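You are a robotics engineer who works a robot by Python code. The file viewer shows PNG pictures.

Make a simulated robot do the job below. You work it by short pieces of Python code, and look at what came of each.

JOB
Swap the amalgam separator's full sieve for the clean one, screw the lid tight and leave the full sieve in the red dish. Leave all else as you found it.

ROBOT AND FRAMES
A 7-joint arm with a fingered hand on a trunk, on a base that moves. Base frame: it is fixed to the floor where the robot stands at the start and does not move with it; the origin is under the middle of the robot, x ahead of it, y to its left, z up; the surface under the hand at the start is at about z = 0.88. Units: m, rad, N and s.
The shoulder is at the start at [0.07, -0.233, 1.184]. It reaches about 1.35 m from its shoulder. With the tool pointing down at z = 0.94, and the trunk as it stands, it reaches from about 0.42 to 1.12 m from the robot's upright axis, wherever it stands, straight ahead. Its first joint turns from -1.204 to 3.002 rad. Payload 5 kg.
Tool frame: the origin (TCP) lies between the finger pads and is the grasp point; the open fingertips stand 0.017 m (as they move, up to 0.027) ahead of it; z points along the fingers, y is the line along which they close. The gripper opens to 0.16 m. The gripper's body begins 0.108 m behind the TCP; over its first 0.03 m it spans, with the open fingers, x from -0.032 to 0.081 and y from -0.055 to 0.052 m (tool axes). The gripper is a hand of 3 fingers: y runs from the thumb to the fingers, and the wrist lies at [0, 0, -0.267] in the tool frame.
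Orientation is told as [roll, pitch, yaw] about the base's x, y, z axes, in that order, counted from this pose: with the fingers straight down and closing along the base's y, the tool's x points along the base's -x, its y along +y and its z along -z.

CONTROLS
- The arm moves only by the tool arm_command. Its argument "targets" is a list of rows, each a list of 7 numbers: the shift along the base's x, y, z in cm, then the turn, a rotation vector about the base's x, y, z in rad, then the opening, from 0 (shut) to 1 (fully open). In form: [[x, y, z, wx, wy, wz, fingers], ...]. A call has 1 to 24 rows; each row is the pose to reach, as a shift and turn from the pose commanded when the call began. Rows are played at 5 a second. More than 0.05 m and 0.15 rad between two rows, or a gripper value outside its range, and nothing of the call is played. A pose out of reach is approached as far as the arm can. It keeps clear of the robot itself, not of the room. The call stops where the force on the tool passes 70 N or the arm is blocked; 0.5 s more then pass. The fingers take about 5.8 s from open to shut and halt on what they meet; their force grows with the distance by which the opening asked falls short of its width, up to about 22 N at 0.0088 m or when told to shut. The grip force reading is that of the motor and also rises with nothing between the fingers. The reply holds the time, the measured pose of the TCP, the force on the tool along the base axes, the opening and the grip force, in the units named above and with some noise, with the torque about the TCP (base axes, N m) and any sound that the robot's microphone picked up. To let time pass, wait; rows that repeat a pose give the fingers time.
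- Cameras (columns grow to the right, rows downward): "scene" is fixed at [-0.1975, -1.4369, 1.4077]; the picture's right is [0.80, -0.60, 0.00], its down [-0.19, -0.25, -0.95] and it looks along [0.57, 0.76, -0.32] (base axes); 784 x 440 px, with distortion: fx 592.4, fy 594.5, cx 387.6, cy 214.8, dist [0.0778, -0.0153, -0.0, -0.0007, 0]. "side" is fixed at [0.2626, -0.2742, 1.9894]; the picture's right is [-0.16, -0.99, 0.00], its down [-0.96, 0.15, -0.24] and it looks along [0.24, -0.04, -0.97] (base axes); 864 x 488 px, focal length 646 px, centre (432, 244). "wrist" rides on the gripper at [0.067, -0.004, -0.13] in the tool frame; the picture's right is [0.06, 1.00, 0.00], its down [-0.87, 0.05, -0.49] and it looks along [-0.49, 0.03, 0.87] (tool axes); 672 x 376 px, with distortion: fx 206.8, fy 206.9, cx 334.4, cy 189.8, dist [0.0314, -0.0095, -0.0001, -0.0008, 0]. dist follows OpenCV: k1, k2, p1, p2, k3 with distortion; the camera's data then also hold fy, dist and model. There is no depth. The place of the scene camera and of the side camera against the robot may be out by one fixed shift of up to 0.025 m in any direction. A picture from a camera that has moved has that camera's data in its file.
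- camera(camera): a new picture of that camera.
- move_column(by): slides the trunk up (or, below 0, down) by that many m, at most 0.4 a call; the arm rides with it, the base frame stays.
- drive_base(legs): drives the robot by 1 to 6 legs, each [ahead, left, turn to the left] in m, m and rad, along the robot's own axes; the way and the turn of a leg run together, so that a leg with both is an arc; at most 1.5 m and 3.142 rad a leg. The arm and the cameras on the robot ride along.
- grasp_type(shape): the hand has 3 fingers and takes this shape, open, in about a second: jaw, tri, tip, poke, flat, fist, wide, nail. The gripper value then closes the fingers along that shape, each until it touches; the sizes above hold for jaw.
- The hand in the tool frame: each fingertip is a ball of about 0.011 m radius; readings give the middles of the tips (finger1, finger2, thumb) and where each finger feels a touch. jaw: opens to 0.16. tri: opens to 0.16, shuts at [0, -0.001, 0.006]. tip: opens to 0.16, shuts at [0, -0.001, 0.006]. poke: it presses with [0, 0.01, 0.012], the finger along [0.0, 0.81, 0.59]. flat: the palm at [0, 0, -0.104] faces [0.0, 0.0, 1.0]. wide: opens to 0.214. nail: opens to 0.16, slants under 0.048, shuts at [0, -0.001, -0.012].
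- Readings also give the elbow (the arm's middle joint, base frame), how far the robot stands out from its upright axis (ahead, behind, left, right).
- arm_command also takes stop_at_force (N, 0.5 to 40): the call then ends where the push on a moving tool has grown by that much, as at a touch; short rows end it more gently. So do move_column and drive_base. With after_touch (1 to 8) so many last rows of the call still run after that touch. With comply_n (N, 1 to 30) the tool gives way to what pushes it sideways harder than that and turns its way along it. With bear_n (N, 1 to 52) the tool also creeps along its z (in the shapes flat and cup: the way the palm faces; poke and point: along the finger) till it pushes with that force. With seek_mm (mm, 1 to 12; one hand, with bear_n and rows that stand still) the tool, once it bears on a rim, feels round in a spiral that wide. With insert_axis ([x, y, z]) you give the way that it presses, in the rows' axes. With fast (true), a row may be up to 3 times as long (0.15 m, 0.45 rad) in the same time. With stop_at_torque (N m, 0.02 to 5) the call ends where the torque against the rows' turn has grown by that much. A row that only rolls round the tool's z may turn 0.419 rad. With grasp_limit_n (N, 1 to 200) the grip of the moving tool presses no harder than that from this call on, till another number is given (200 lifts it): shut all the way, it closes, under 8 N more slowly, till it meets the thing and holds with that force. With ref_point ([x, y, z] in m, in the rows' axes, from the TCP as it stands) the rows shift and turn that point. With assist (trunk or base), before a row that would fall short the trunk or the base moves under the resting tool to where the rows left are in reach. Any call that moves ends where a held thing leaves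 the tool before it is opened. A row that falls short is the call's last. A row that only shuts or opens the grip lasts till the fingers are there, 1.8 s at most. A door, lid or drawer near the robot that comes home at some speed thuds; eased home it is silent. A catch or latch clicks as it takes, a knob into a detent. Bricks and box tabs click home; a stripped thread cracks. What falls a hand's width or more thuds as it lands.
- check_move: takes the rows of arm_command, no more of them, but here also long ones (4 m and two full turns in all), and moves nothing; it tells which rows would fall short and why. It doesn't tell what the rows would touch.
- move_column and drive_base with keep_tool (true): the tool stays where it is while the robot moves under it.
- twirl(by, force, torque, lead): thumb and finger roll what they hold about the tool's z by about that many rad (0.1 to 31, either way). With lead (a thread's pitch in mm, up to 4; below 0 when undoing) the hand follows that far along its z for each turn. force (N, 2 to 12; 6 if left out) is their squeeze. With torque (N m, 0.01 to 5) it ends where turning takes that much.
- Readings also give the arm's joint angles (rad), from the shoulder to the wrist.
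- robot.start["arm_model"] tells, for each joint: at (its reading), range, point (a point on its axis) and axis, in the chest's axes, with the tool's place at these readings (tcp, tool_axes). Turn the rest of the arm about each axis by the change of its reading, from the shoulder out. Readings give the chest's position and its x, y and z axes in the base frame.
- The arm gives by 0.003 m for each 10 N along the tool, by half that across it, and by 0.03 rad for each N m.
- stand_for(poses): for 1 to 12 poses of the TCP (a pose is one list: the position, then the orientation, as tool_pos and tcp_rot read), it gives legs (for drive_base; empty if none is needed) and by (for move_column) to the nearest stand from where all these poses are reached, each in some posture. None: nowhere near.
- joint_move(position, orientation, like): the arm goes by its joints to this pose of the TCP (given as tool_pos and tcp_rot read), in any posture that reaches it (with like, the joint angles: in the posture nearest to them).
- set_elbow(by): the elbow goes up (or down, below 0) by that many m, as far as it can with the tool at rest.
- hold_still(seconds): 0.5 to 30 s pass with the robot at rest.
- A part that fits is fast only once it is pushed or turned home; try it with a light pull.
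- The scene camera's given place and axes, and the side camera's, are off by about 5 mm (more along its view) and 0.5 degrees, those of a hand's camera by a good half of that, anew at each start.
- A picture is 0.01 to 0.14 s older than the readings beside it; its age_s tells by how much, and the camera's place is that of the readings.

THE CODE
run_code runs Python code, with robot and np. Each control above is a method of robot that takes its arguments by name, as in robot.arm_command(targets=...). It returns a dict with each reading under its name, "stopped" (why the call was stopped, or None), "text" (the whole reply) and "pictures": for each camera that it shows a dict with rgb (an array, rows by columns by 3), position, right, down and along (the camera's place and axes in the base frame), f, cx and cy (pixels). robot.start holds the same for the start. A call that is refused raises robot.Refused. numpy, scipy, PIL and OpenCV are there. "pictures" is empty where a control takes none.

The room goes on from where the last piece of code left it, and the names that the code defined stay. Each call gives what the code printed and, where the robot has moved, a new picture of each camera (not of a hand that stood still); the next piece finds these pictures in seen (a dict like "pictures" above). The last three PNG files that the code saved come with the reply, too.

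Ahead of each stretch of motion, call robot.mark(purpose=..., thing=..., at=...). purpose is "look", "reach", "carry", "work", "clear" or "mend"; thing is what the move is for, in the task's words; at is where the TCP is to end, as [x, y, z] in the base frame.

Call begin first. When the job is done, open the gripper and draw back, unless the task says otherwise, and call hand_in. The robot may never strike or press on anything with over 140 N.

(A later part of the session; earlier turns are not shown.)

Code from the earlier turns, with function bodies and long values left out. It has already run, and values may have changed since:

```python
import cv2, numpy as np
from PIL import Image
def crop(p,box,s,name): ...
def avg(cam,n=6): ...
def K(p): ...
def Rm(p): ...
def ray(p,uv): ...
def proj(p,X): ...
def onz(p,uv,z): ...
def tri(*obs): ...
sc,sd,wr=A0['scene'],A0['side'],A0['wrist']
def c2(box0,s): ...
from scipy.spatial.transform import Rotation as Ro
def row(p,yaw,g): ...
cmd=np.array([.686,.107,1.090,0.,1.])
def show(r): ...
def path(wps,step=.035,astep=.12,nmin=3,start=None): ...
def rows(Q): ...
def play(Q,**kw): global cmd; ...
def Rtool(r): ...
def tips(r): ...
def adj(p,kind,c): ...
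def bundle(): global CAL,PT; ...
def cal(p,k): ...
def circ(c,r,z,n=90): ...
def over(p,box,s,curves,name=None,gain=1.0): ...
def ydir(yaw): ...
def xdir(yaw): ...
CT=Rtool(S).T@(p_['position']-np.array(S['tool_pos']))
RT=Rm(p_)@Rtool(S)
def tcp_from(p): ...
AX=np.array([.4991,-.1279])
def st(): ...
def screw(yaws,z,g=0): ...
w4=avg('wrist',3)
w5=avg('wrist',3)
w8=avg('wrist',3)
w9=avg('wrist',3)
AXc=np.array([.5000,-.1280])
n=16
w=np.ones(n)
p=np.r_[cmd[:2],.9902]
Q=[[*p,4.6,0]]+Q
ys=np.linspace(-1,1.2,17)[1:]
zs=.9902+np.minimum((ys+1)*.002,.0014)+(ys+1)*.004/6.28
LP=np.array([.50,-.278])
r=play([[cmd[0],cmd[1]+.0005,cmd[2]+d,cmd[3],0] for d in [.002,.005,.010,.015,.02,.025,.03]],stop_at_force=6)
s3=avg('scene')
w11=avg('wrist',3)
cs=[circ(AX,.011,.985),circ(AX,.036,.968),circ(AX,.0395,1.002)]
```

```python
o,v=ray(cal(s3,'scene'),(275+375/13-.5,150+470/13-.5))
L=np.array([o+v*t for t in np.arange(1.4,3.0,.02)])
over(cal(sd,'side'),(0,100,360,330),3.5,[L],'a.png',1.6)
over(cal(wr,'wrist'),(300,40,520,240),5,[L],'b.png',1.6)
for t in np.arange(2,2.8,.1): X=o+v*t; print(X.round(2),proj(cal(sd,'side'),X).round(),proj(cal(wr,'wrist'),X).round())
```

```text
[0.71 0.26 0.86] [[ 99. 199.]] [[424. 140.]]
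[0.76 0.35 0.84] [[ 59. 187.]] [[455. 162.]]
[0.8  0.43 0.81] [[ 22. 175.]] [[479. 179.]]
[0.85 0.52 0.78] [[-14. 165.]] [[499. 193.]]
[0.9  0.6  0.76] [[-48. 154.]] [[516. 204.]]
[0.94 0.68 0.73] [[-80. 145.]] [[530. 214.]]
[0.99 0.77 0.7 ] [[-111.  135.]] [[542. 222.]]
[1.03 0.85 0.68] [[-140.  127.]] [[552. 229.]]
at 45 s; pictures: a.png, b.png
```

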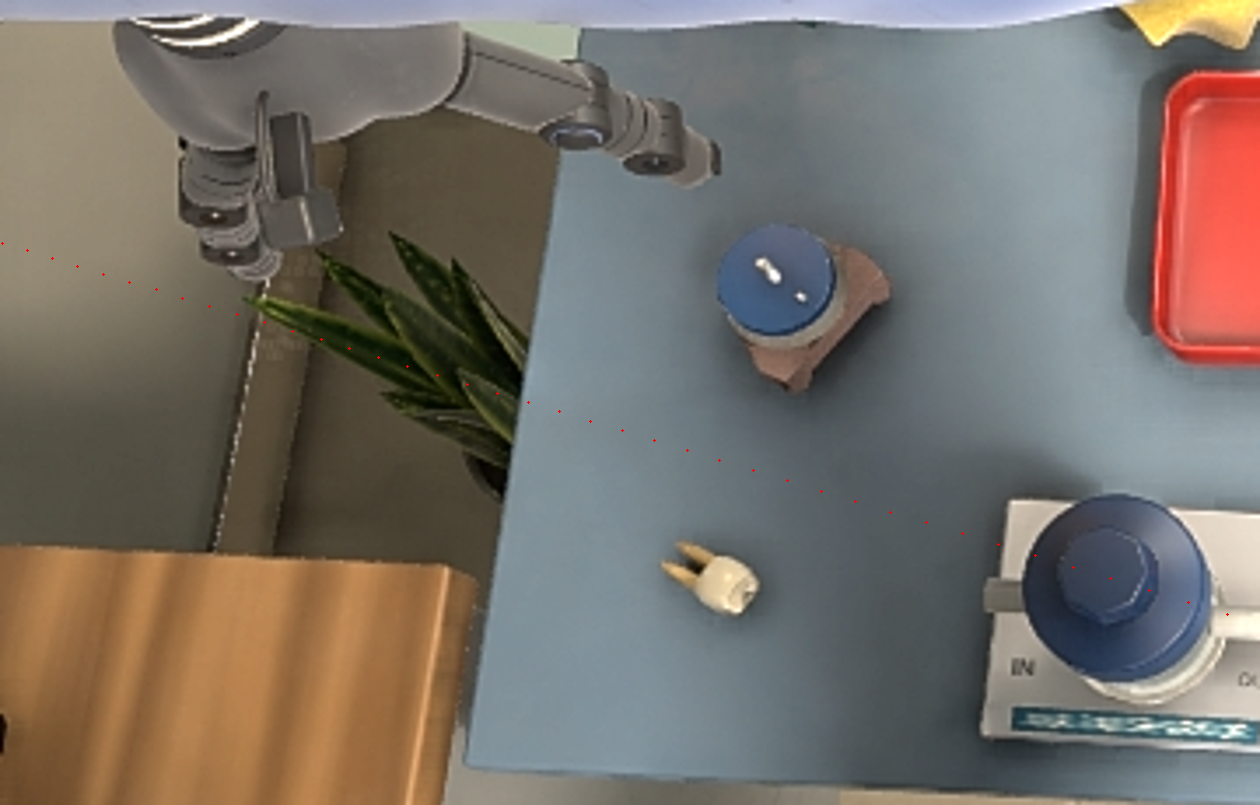

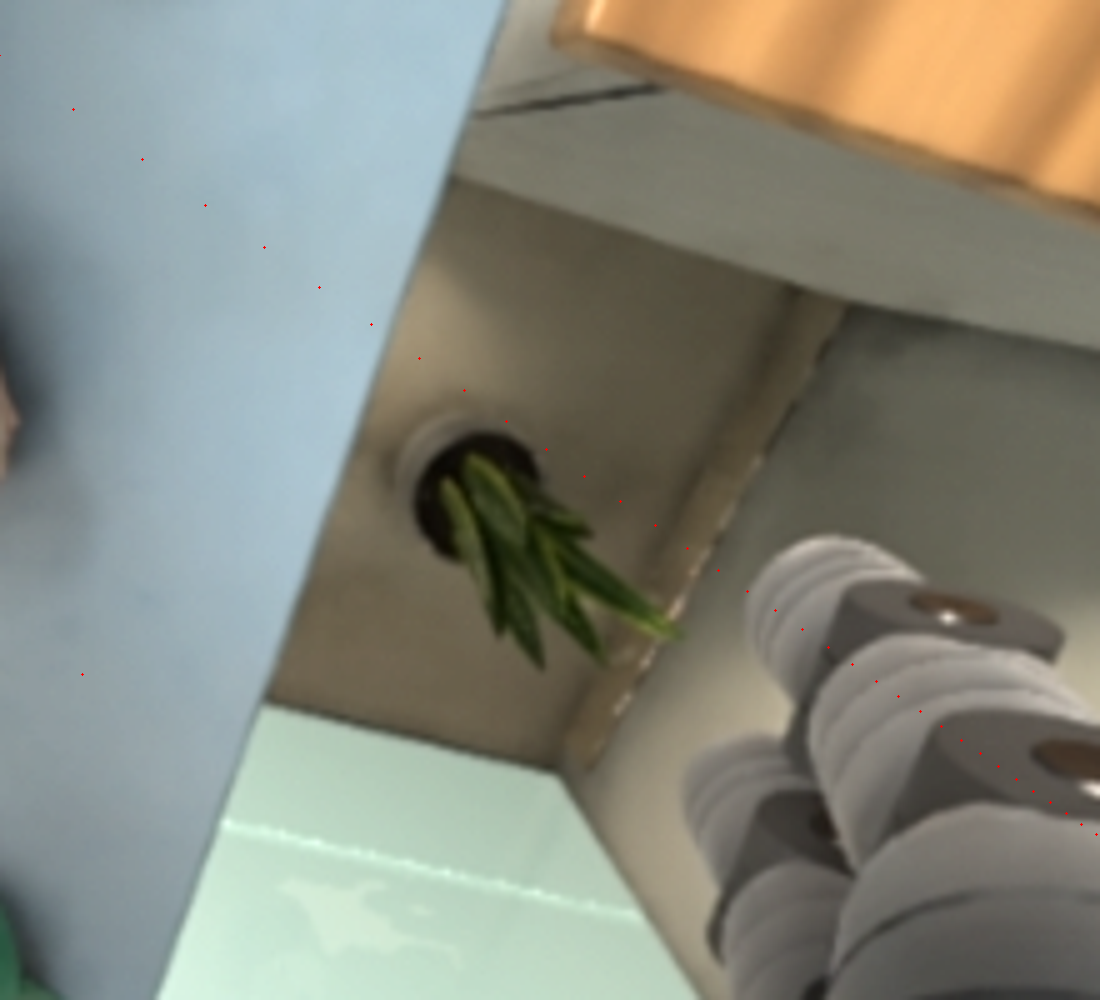

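```python
X,e_=tri((cal(sd,'side'),(70.5,185)),(cal(wr,'wrist'),(436,166.5))); print(X,e_,proj(cal(s3,'scene'),X))
s3=avg('scene',10)
print(s3['rgb'][181:192,298:310].mean(2).round().astype(int))
print(s3['rgb'][184:188,303])
over(cal(s3,'scene'),(288,175,318,200),35,[],'a.png',2.0)
over(cal(w11,'wrist'),(260,40,420,240),5,[],'b.png',1.3)
```

```text
[0.8857 0.4769 0.5452] [0.0005, 0.0005] [[319.02792954 244.63444302]]
[[ 46  46  45  45  44  44  44  44  43  43  43  43]
 [ 45  45  45  44  44  44  44  44  43  43  44  43]
 [ 44  44  44  44  44  44  43  43  42  42  42  41]
 [ 43  43  43  43  44  42  42  44  43  43  43  46]
 [ 55  54  52  51  51  39  43  61  65  69  72  76]
 [ 89  80  70  63  57  26  36  74  85  94  98  97]
 [ 96  60  32  24  20   6  10  31  47  76  96  97]
 [ 96  50  24  22  23  24  15  22  34  63  96  98]
 [ 96  52  39  40  41  40  35  34  34  60  97  98]
 [ 96  55  40  42  41  40  37  35  34  58  97  96]
 [ 92  57  42  41  42  41  39  36  34  57 100  98]]
[[32 41 54]
 [33 38 47]
 [24 26 29]
 [ 7  6  6]]
at 45 s; pictures: a.png, b.png
```

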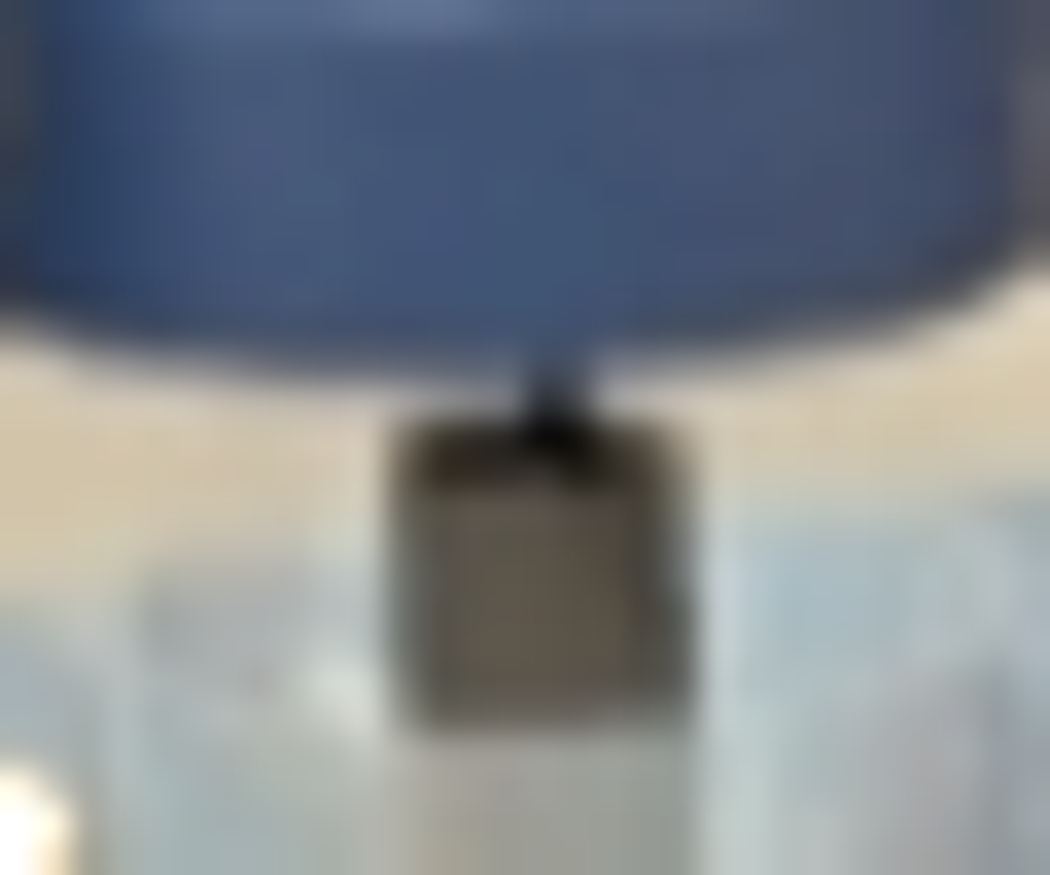

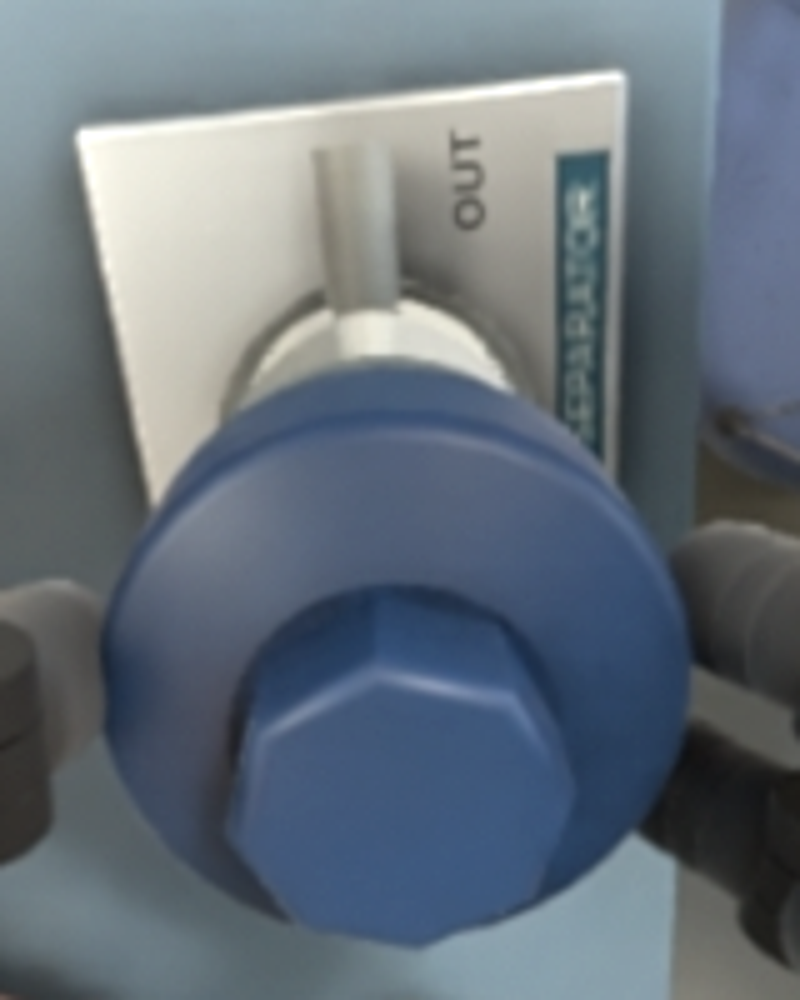

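```python
robot.mark(purpose='carry',thing='lid',at=[*LP.tolist(),.904])
r=play(path([[cmd[0],cmd[1],cmd[2]+.02,1.3,0]]))
s4=avg('scene',8)
over(cal(s4,'scene'),(278,155,328,210),20,[],'a.png',2.0)
```

```text
t: 45.5
tool_pos: [0.5034, -0.1281, 1.0441]
tcp_rot: [0.004, 0.003, 1.297]
contact_force: [0.0, 0.1, -0.9]
ft_torque: [0.0, 0.01, 0.04]
gripper_width: 0.0718
grip_force: 22.2
shape: jaw
fingertips: [[0.0149, 0.0482, 0.0059], [-0.0151, 0.0475, 0.0066], [-0.0006, -0.0475, 0.005]]
touch: [[0.0109, 0.0411, 0.0062], [-0.012, 0.0405, 0.0066], [0.0014, -0.038, 0.005]]
joint angles: [2.365, 0.637, -1.932, 2.395, -1.199, 0.524, 0.443]
elbow: [0.4106, -0.5389, 1.5117]
joints allow a turn about the tool's z of: [2.443, -3.316]
trunk travel left (down, up): [-0.573, 0.367]
robot x, y, heading: [0.0023, 0.0001, 0.002]
stands out: [0.593, 0.28, 0.28, 0.635]
chest position: [0.0052, -0.0046, 1.1836]
chest axes: [[1.0, 0.0, -0.0035], [0.0, 1.0, 0.0034], [0.0035, -0.0034, 1.0]]
cmd [ 0.5021 -0.1283  1.043   1.3     0.    ]
at 45 s; pictures: scene, wrist, side, a.png
```

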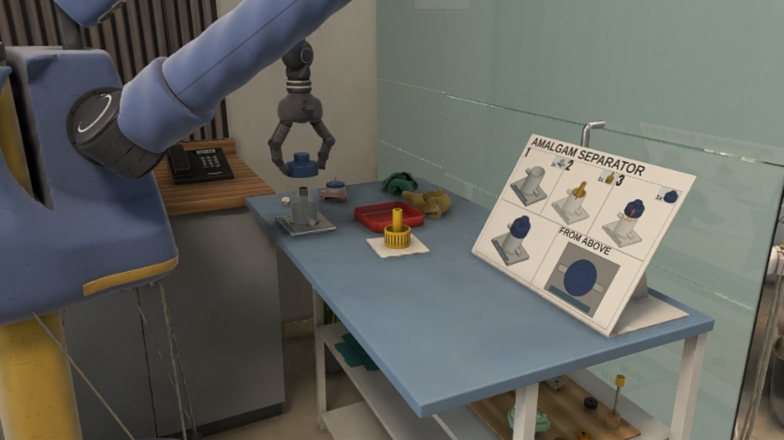

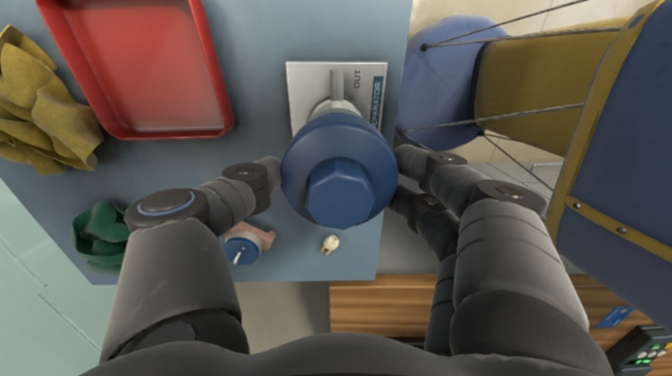

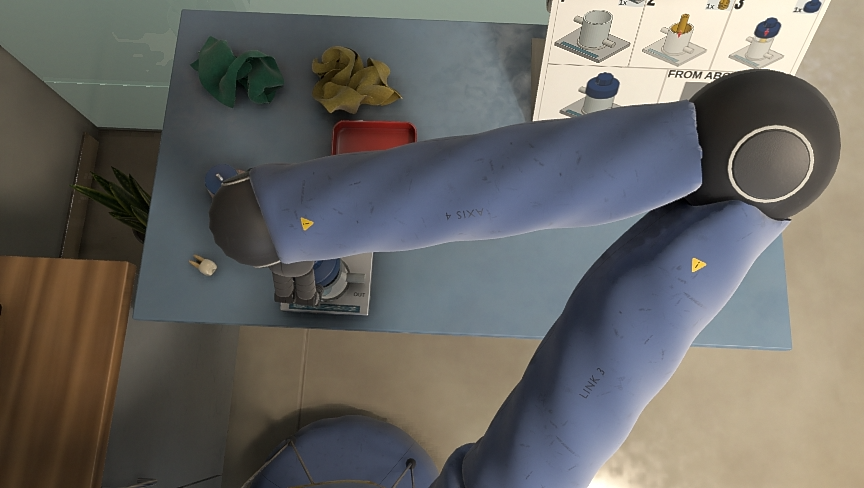

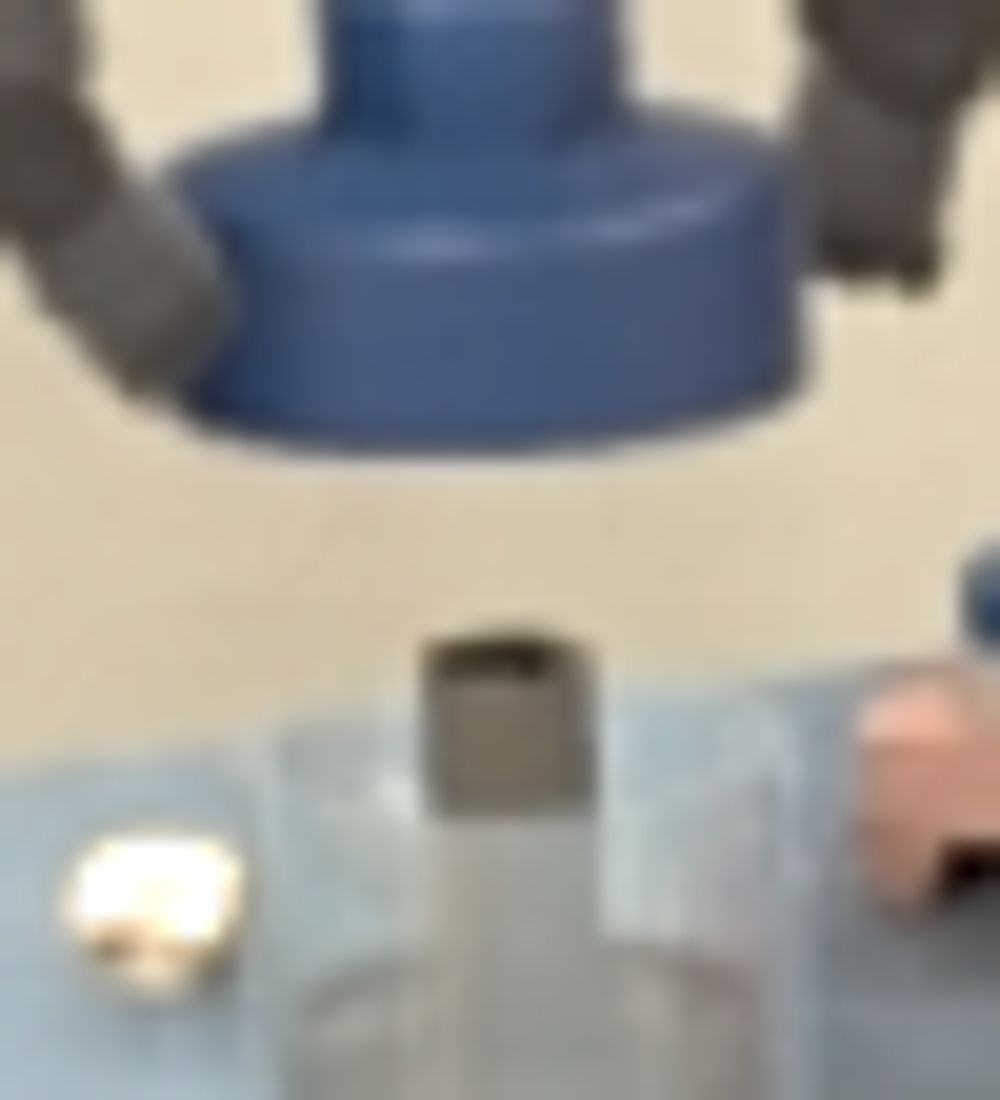

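```python
robot.mark(purpose='carry',thing='lid',at=[*LP.tolist(),.904])
Q=path([[.502,-.225,1.025,1.5,0],[*LP,.96,1.6,0],[*LP,.915,1.6,0]],step=.028)
print(Q.round(3))
r=play(Q)
assert r['stopped'] is None
r=play([[*LP,z,1.6,0] for z in np.arange(.912,.895,-.002)],stop_at_force=3)
```

```text
[[ 0.502 -0.137  1.043  1.319  0.   ]
 [ 0.502 -0.156  1.042  1.358  0.   ]
 [ 0.502 -0.181  1.038  1.41   0.   ]
 [ 0.502 -0.205  1.032  1.461  0.   ]
 [ 0.502 -0.229  1.023  1.507  0.   ]
 [ 0.501 -0.249  1.009  1.547  0.   ]
 [ 0.501 -0.266  0.99   1.578  0.   ]
 [ 0.5   -0.277  0.968  1.598  0.   ]
 [ 0.5   -0.278  0.943  1.6    0.   ]
 [ 0.5   -0.278  0.924  1.6    0.   ]
 [ 0.5   -0.278  0.915  1.6    0.   ]]
t: 48.1
tool_pos: [0.4961, -0.2778, 0.9157]
tcp_rot: [0.005, 0.0, 1.6]
contact_force: [0.7, -0.1, -1.3]
ft_torque: [0.0, -0.01, 0.0]
gripper_width: 0.0718
grip_force: 22.0
shape: jaw
fingertips: [[0.0149, 0.0482, 0.0059], [-0.0151, 0.0475, 0.0066], [-0.0006, -0.0475, 0.005]]
touch: [[0.0105, 0.0405, 0.0054], [-0.0123, 0.0409, 0.0055], [0.0004, -0.0386, 0.0047]]
joint angles: [2.267, 0.923, -2.166, 2.475, -1.253, 0.236, -0.133]
elbow: [0.361, -0.662, 1.4004]
joints allow a turn about the tool's z of: [3.142, -2.793]
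trunk travel left (down, up): [-0.573, 0.367]
robot x, y, heading: [0.0023, 0.0001, 0.002]
stands out: [0.588, 0.28, 0.28, 0.762]
chest position: [0.004, -0.0054, 1.1813]
chest axes: [[1.0, -0.0001, -0.0033], [0.0001, 1.0, 0.0047], [0.0033, -0.0047, 1.0]]
cmd [ 0.5   -0.278  0.915  1.6    0.   ]
t: 50.0
tool_pos: [0.4992, -0.2782, 0.9052]
tcp_rot: [0.005, 0.0, 1.6]
contact_force: [-1.0, -0.7, 0.3]
ft_torque: [0.03, 0.0, 0.05]
gripper_width: 0.0718
grip_force: 21.9
shape: jaw
fingertips: [[0.0149, 0.0482, 0.0059], [-0.0151, 0.0475, 0.0066], [-0.0006, -0.0475, 0.005]]
touch: [[0.0115, 0.0411, 0.0053], [-0.0124, 0.0412, 0.0061], [0.001, -0.0384, 0.0049]]
joint angles: [2.243, 0.923, -2.169, 2.47, -1.25, 0.211, -0.136]
elbow: [0.3674, -0.6628, 1.3911]
joints allow a turn about the tool's z of: [3.142, -2.793]
trunk travel left (down, up): [-0.572, 0.368]
robot x, y, heading: [0.0023, 0.0001, 0.002]
stands out: [0.59, 0.28, 0.28, 0.762]
chest position: [0.0041, -0.0052, 1.1813]
chest axes: [[1.0, 0.0001, -0.0033], [0.0, 1.0, 0.0046], [0.0033, -0.0046, 1.0]]
stopped in row 7: the force on the tool changed by as much as was asked; the commanded pose now lies on the row's line, as far along as the tool got
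!! cmd must be re-synced
cmd [ 0.4992 -0.2782  0.9052  1.6     0.    ]
at 50 s; pictures: scene, wrist, side
```

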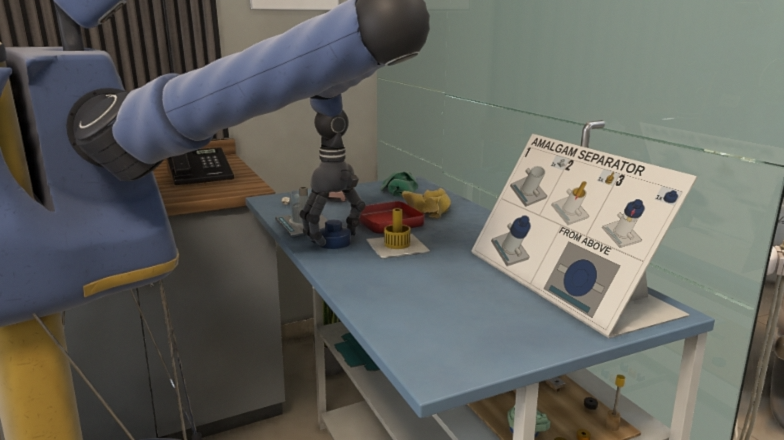

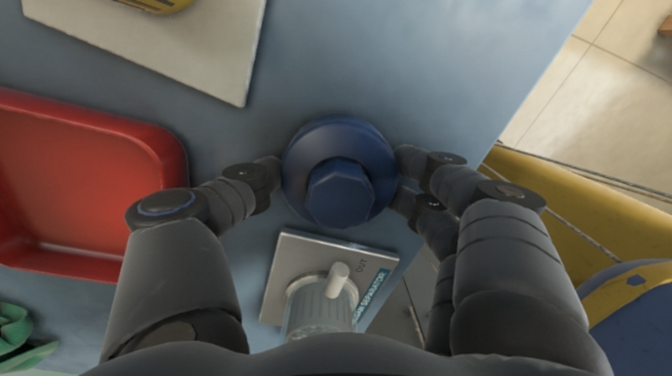

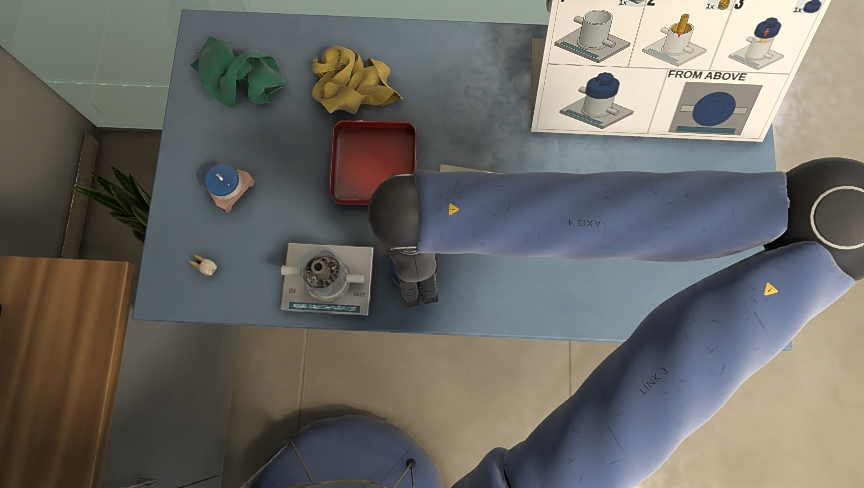

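```python
RL=r; wL=avg('wrist'); d5=avg('side',8); s5=avg('scene')
cs=[circ(AX,.011,.985),circ(AX,.036,.974),circ(AX,.033,.974)]
Image.fromarray(np.hstack([over(cal(d5,'side'),(290,240,355,305),13,c_,None,1.4) for c_ in ([],cs)])).save('a.png')
Image.fromarray(np.hstack([over(cal(s4,'scene'),(280,178,330,235),17,c_,None,1.6) for c_ in ([],cs+[circ(AX,.031,.937),circ(AX,.030,.899)])])).save('b.png')
over(cal(wL,'wrist'),(250,220,410,345),7,cs+[circ(AX,.031,.937),circ(AX,.030,.899),circ(AX,.036,.896)],'c.png',1.6)
for uv in [(333,121),(416,122),(329,201)]: print(onz(cal(d5,'side'),uv,.91))
```

```text
[ 0.77646902 -0.17547346  0.91      ]
[ 0.75167427 -0.32155276  0.91      ]
[ 0.62885173 -0.1504926   0.91      ]
at 50 s; pictures: a.png, b.png, c.png
```

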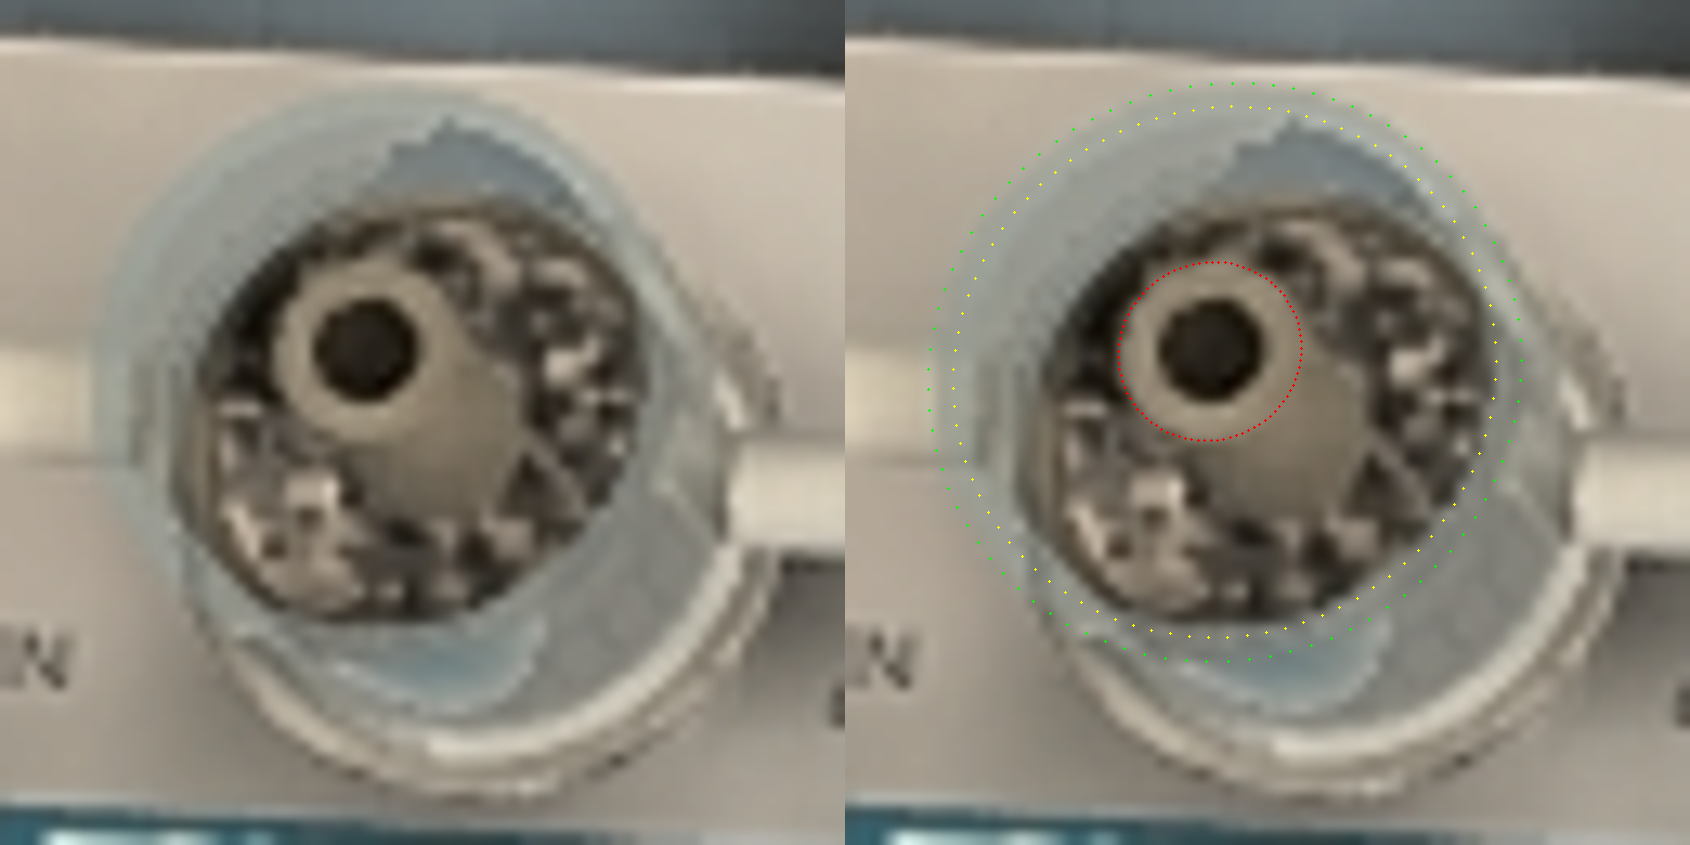

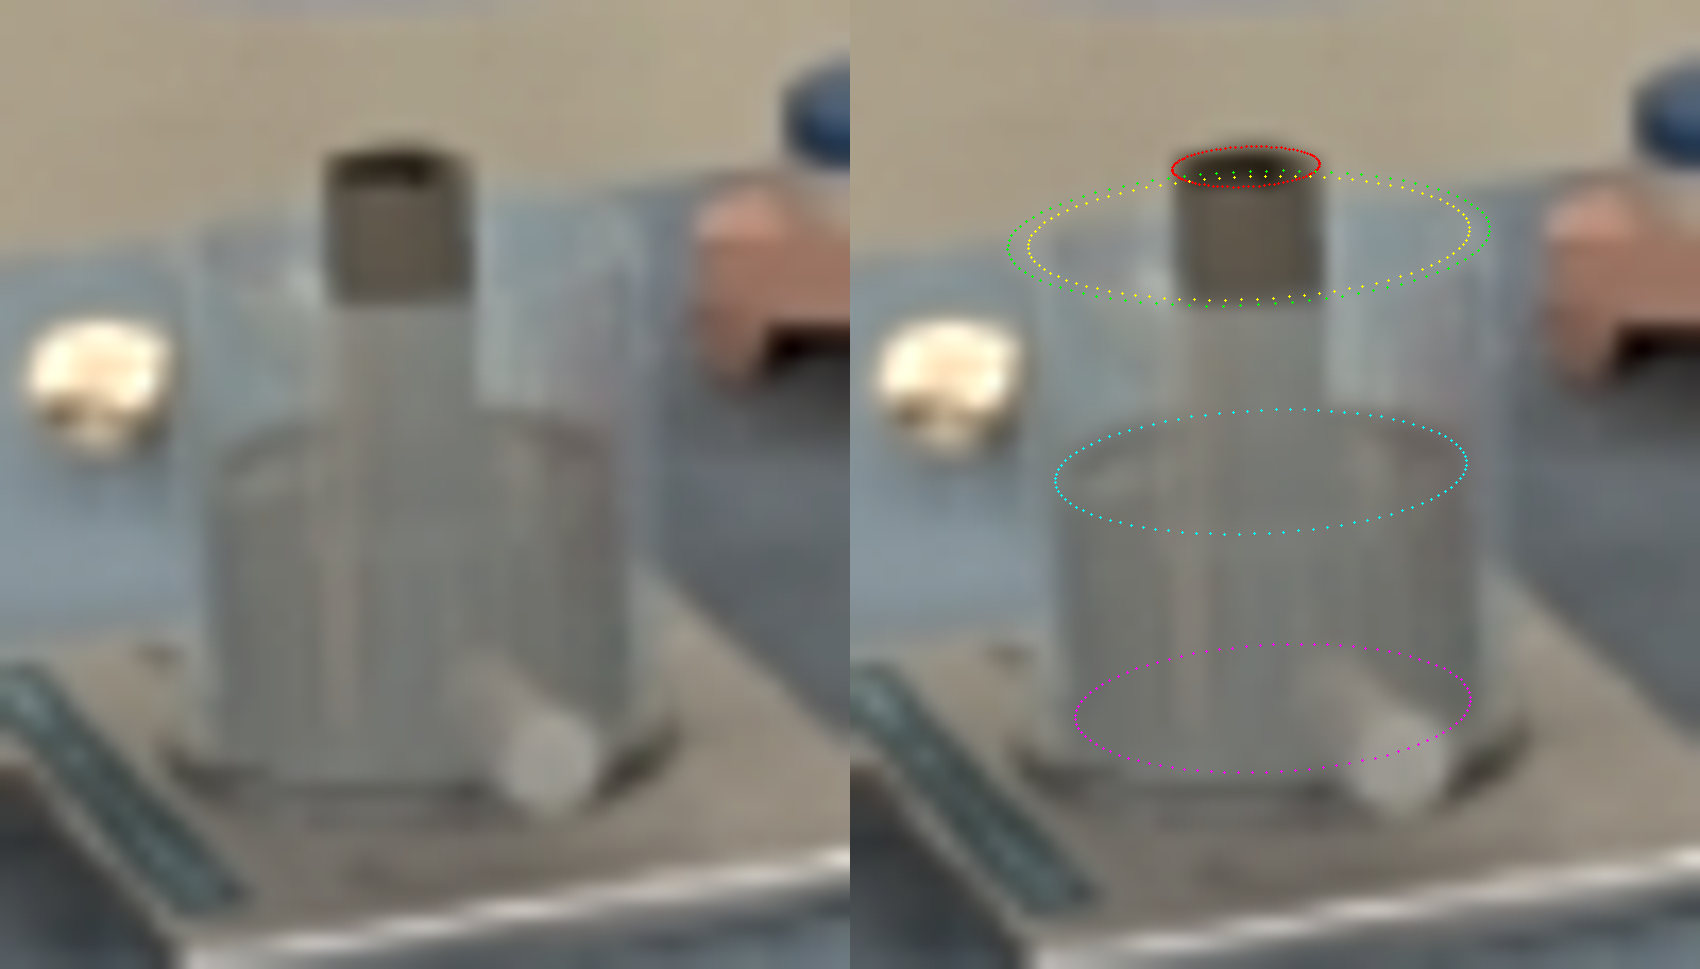

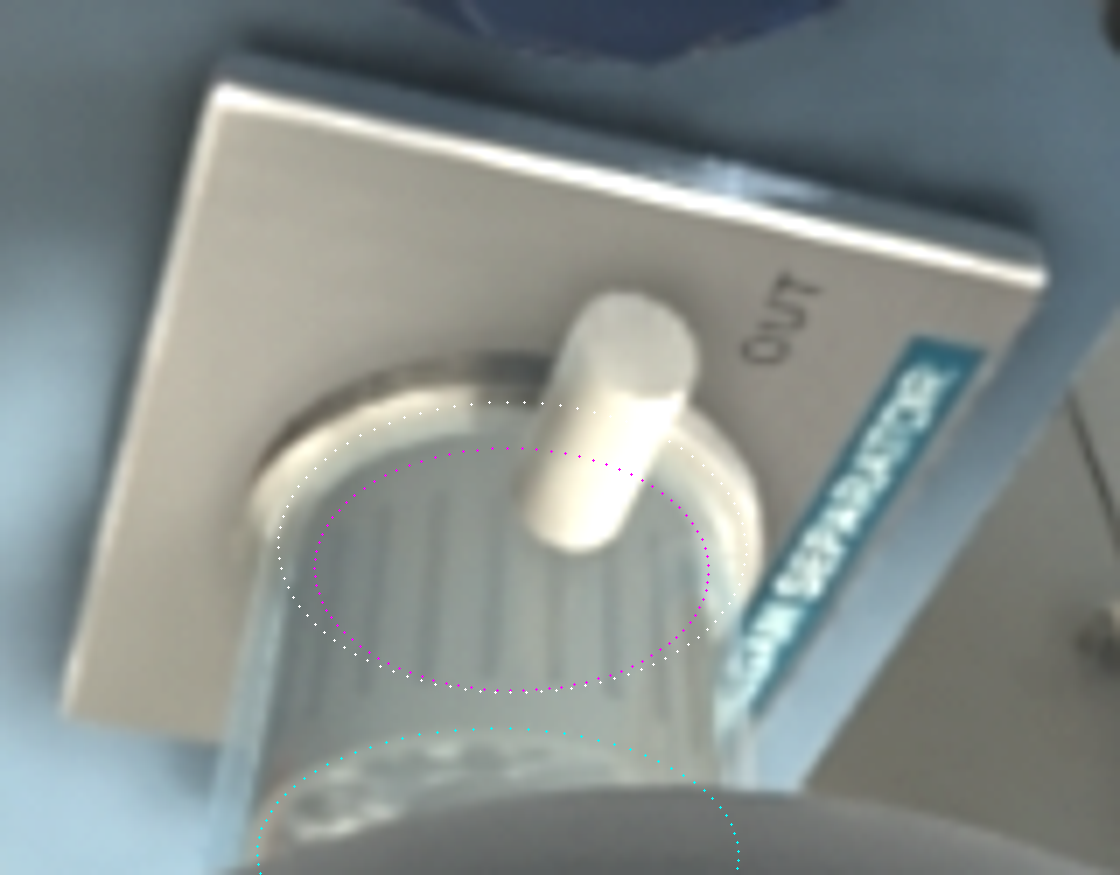

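```python
cmd[:]=[.4996,-.2781,.905,1.6,0]; LIDG=cmd.copy()
AXm=np.array([.4995,-.1284])
robot.mark(purpose='clear',thing='lid',at=[*cmd[:2].tolist(),.96])
r=play([[*cmd[:4],.6]])
xy=AXm-.0025*ydir(1.6)
robot.mark(purpose='reach',thing='full sieve',at=[*xy.tolist(),.988])
Q=path([[*cmd[:2],.945,1.6,.58],[.5,-.245,1.005,1.6,.42],[.501,-.17,1.028,1.6,.24],[*xy,1.012,1.6,.14]],step=.017)
print(Q.round(3))
r=play(Q)
def look(r,cs,box=(265,110,415,240),s=8,g=1.6,sbox=(275,150,335,240)):
    w=avg('wrist',4); s_=avg('scene',4)
    over(cal(w,'wrist'),box,s,cs,'a.png',g); over(cal(s_,'scene'),sbox,12,cs,'b.png',1.6)
    return w,s_
cs=[circ(AX,.011,.985),circ(AX,.0353,.974),circ(AX,.032,.974)]
w12,s12=look(r,cs); R12=r
```

```text
t: 51.1
tool_pos: [0.4991, -0.2782, 0.9051]
tcp_rot: [0.005, 0.002, 1.6]
contact_force: [0.3, 0.0, -0.1]
mean force: [-0.12, -0.01, 0.36]
ft_torque: [-0.04, -0.03, 0.02]
gripper_width: 0.0952
grip_force: 0.0
shape: jaw
fingertips: [[0.0145, 0.0592, 0.0069], [-0.015, 0.0593, 0.0059], [0.0001, -0.0597, 0.0044]]
joint angles: [2.243, 0.922, -2.169, 2.471, -1.25, 0.209, -0.136]
elbow: [0.3674, -0.6628, 1.3911]
joints allow a turn about the tool's z of: [3.142, -2.793]
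trunk travel left (down, up): [-0.572, 0.368]
robot x, y, heading: [0.0023, 0.0001, 0.002]
stands out: [0.593, 0.28, 0.28, 0.762]
chest position: [0.004, -0.0052, 1.1813]
chest axes: [[1.0, 0.0, -0.0033], [0.0, 1.0, 0.0046], [0.0033, -0.0046, 1.0]]
cmd [ 0.4996 -0.2781  0.905   1.6     0.6   ]
[[ 0.5   -0.278  0.911  1.6    0.599]
 [ 0.5   -0.278  0.923  1.6    0.595]
 [ 0.5   -0.278  0.94   1.6    0.584]
 [ 0.5   -0.277  0.956  1.6    0.566]
 [ 0.5   -0.271  0.972  1.6    0.533]
 [ 0.5   -0.263  0.986  1.6    0.493]
 [ 0.5   -0.252  0.999  1.6    0.448]
 [ 0.5   -0.239  1.009  1.6    0.4  ]
 [ 0.5   -0.224  1.016  1.6    0.361]
 [ 0.5   -0.209  1.021  1.6    0.325]
 [ 0.501 -0.192  1.026  1.6    0.29 ]
 [ 0.501 -0.176  1.028  1.6    0.254]
 [ 0.501 -0.16   1.027  1.6    0.215]
 [ 0.502 -0.144  1.021  1.6    0.178]
 [ 0.502 -0.133  1.015  1.6    0.152]
 [ 0.502 -0.128  1.012  1.6    0.14 ]]
t: 54.8
tool_pos: [0.5018, -0.1277, 1.0111]
tcp_rot: [0.005, 0.002, 1.598]
contact_force: [0.6, -0.2, -0.5]
ft_torque: [0.02, -0.01, -0.03]
gripper_width: 0.0227
grip_force: 0.2
shape: jaw
fingertips: [[0.0144, 0.0197, 0.0053], [-0.0152, 0.0203, 0.0054], [0.0001, -0.0209, 0.0043]]
joint angles: [2.327, 0.628, -1.958, 2.414, -1.176, 0.459, 0.161]
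elbow: [0.4236, -0.5363, 1.4988]
joints allow a turn about the tool's z of: [2.793, -3.142]
trunk travel left (down, up): [-0.572, 0.368]
robot x, y, heading: [0.0023, 0.0001, 0.002]
stands out: [0.578, 0.28, 0.28, 0.632]
chest position: [0.005, -0.0043, 1.18]
chest axes: [[1.0, 0.0, -0.0036], [0.0001, 1.0, 0.0035], [0.0036, -0.0035, 1.0]]
cmd [ 0.502  -0.1283  1.012   1.6     0.14  ]
at 55 s; pictures: scene, wrist, side, a.png, b.png
```

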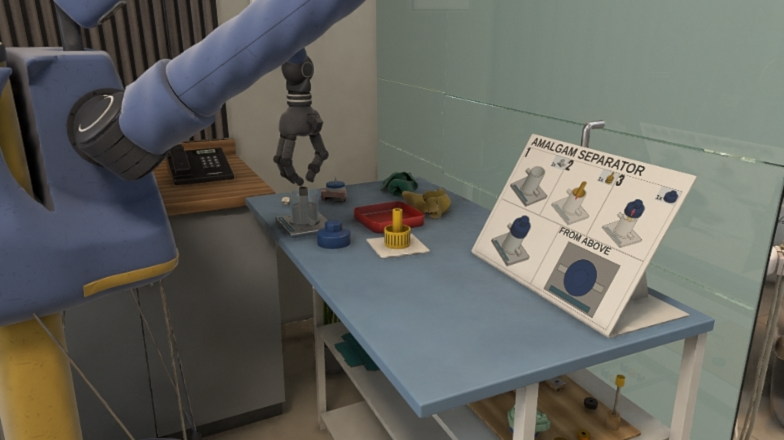

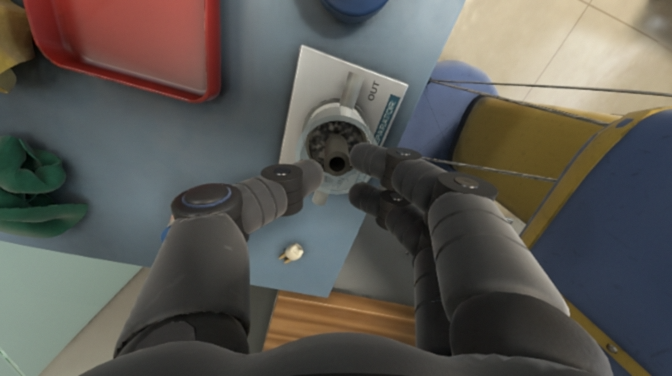

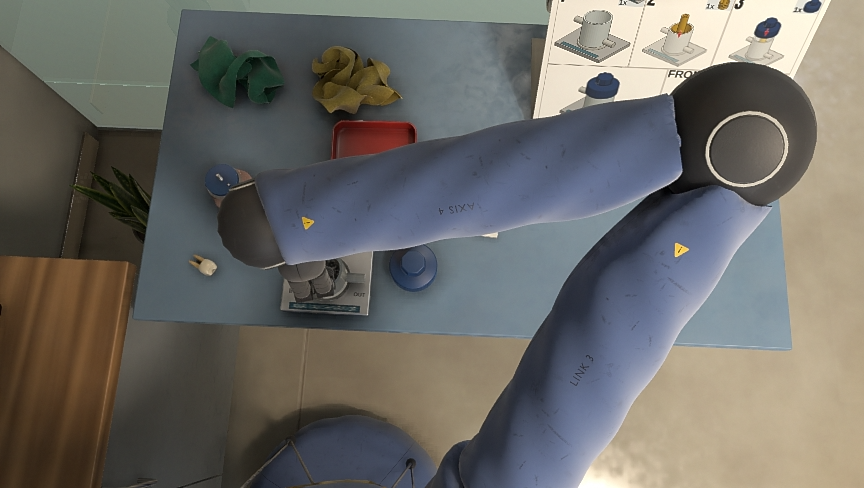

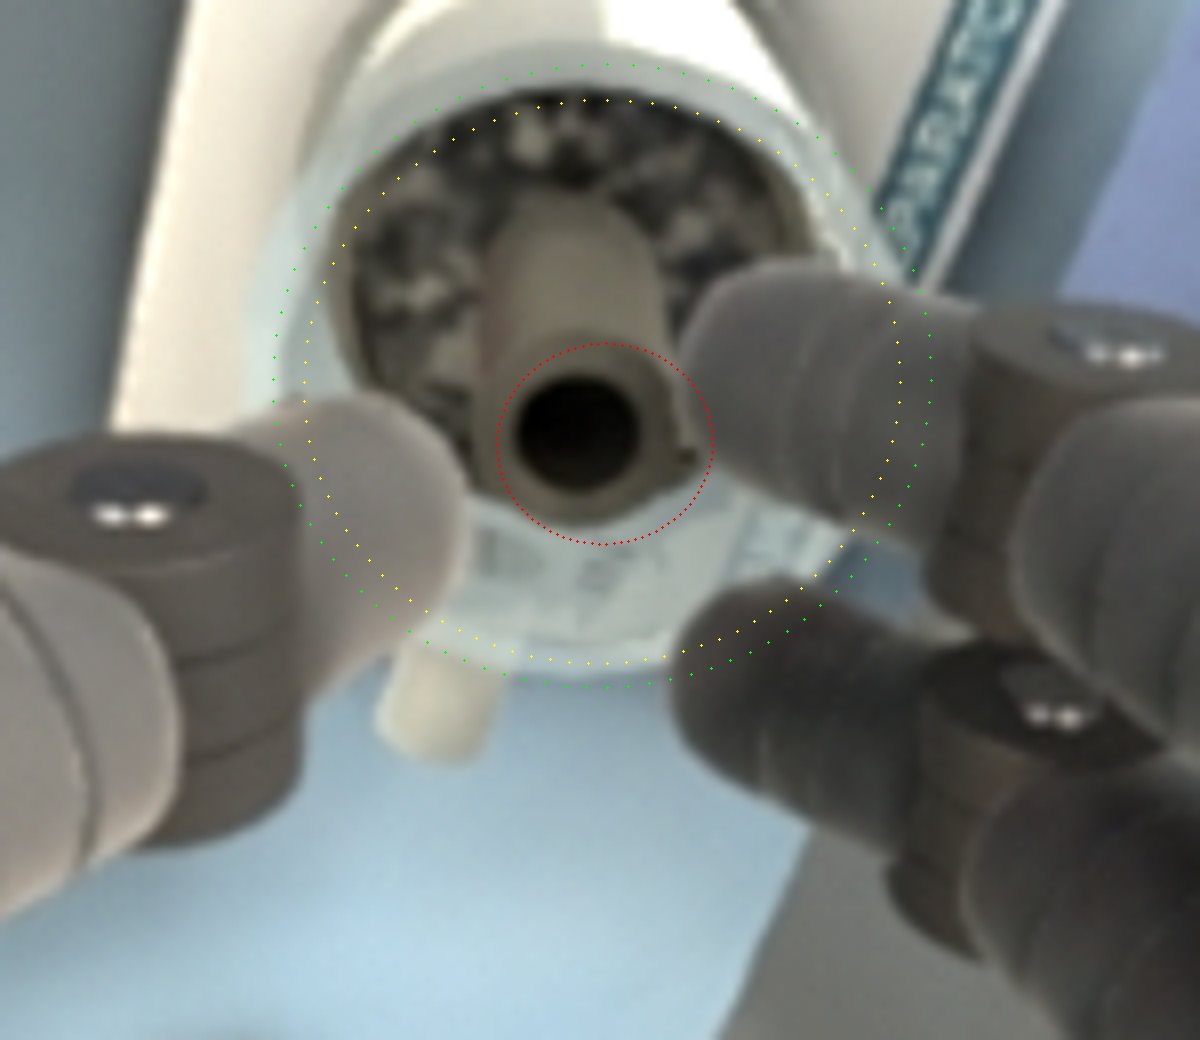

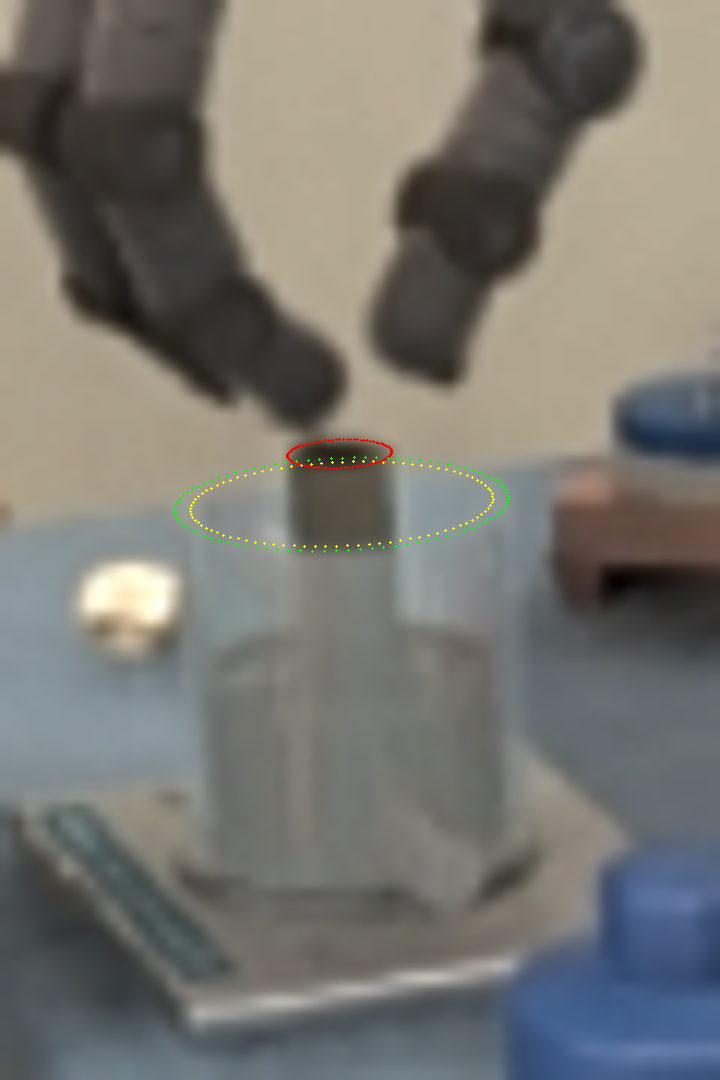

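```python
def toolcam(p):
    q=dict(p); q['position']=CT; q['right'],q['down'],q['along']=RT; return cal(q,'wrist')
f=c2((265,110),8)
tc=toolcam(w12)
for dz in [.025,.0265,.028]: print('stem in tool',onz(tc,f(578,433),dz))
print(tcp_from(w12)[0],Ro.from_matrix(tcp_from(w12)[1]@np.diag([-1,1,-1])).as_euler('xyz'))
def ball(c,cam,r=.011):
    v=np.array(c)-cam['position']; v/=np.linalg.norm(v); a_=np.cross(v,[0,1,0]); a_/=np.linalg.norm(a_); b_=np.cross(v,a_)
    t=np.linspace(0,2*np.pi,60)[:,None]; return np.array(c)+r*(np.cos(t)*a_+np.sin(t)*b_)
over(tc,(265,110,415,240),8,[ball(c_,tc) for c_ in R12['fingertips']],'a.png',1.6)
ims=[]
for w_ in (w4,w5,w8,w9):
    ims.append(over(toolcam(w_),(265,100,415,240),5,[circ([0,.0023],.019,-.030),circ([0,.0023],.0395,-.006),circ([0,.0023],.0395,.0225)],None,1.7))
Image.fromarray(np.vstack([np.hstack(ims[:2]),np.hstack(ims[2:])])).save('b.png')
ims=[]
PL=np.array([PT[k] for k in ['pNR','pFR','pFL','pNL','pNR']]); PLl=np.concatenate([np.linspace(PL[i],PL[i+1],25) for i in range(4)])
for w_ in (w12,w5,w8,w9):
    ims.append(over(cal(w_,'wrist'),(240,30,430,180),4,[PLl],None,1.2))
Image.fromarray(np.vstack([np.hstack(ims[:2]),np.hstack(ims[2:])])).save('c.png')
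```

```text
stem in tool [ 0.00164072 -0.00090002  0.025     ]
stem in tool [ 0.00102657 -0.00084247  0.0265    ]
stem in tool [ 0.00041242 -0.00078492  0.028     ]
[ 0.50119616 -0.1281535   1.01146809] [ 4.79091133e-03 -4.50685360e-04  1.59738109e+00]
at 55 s; pictures: a.png, b.png, c.png
```

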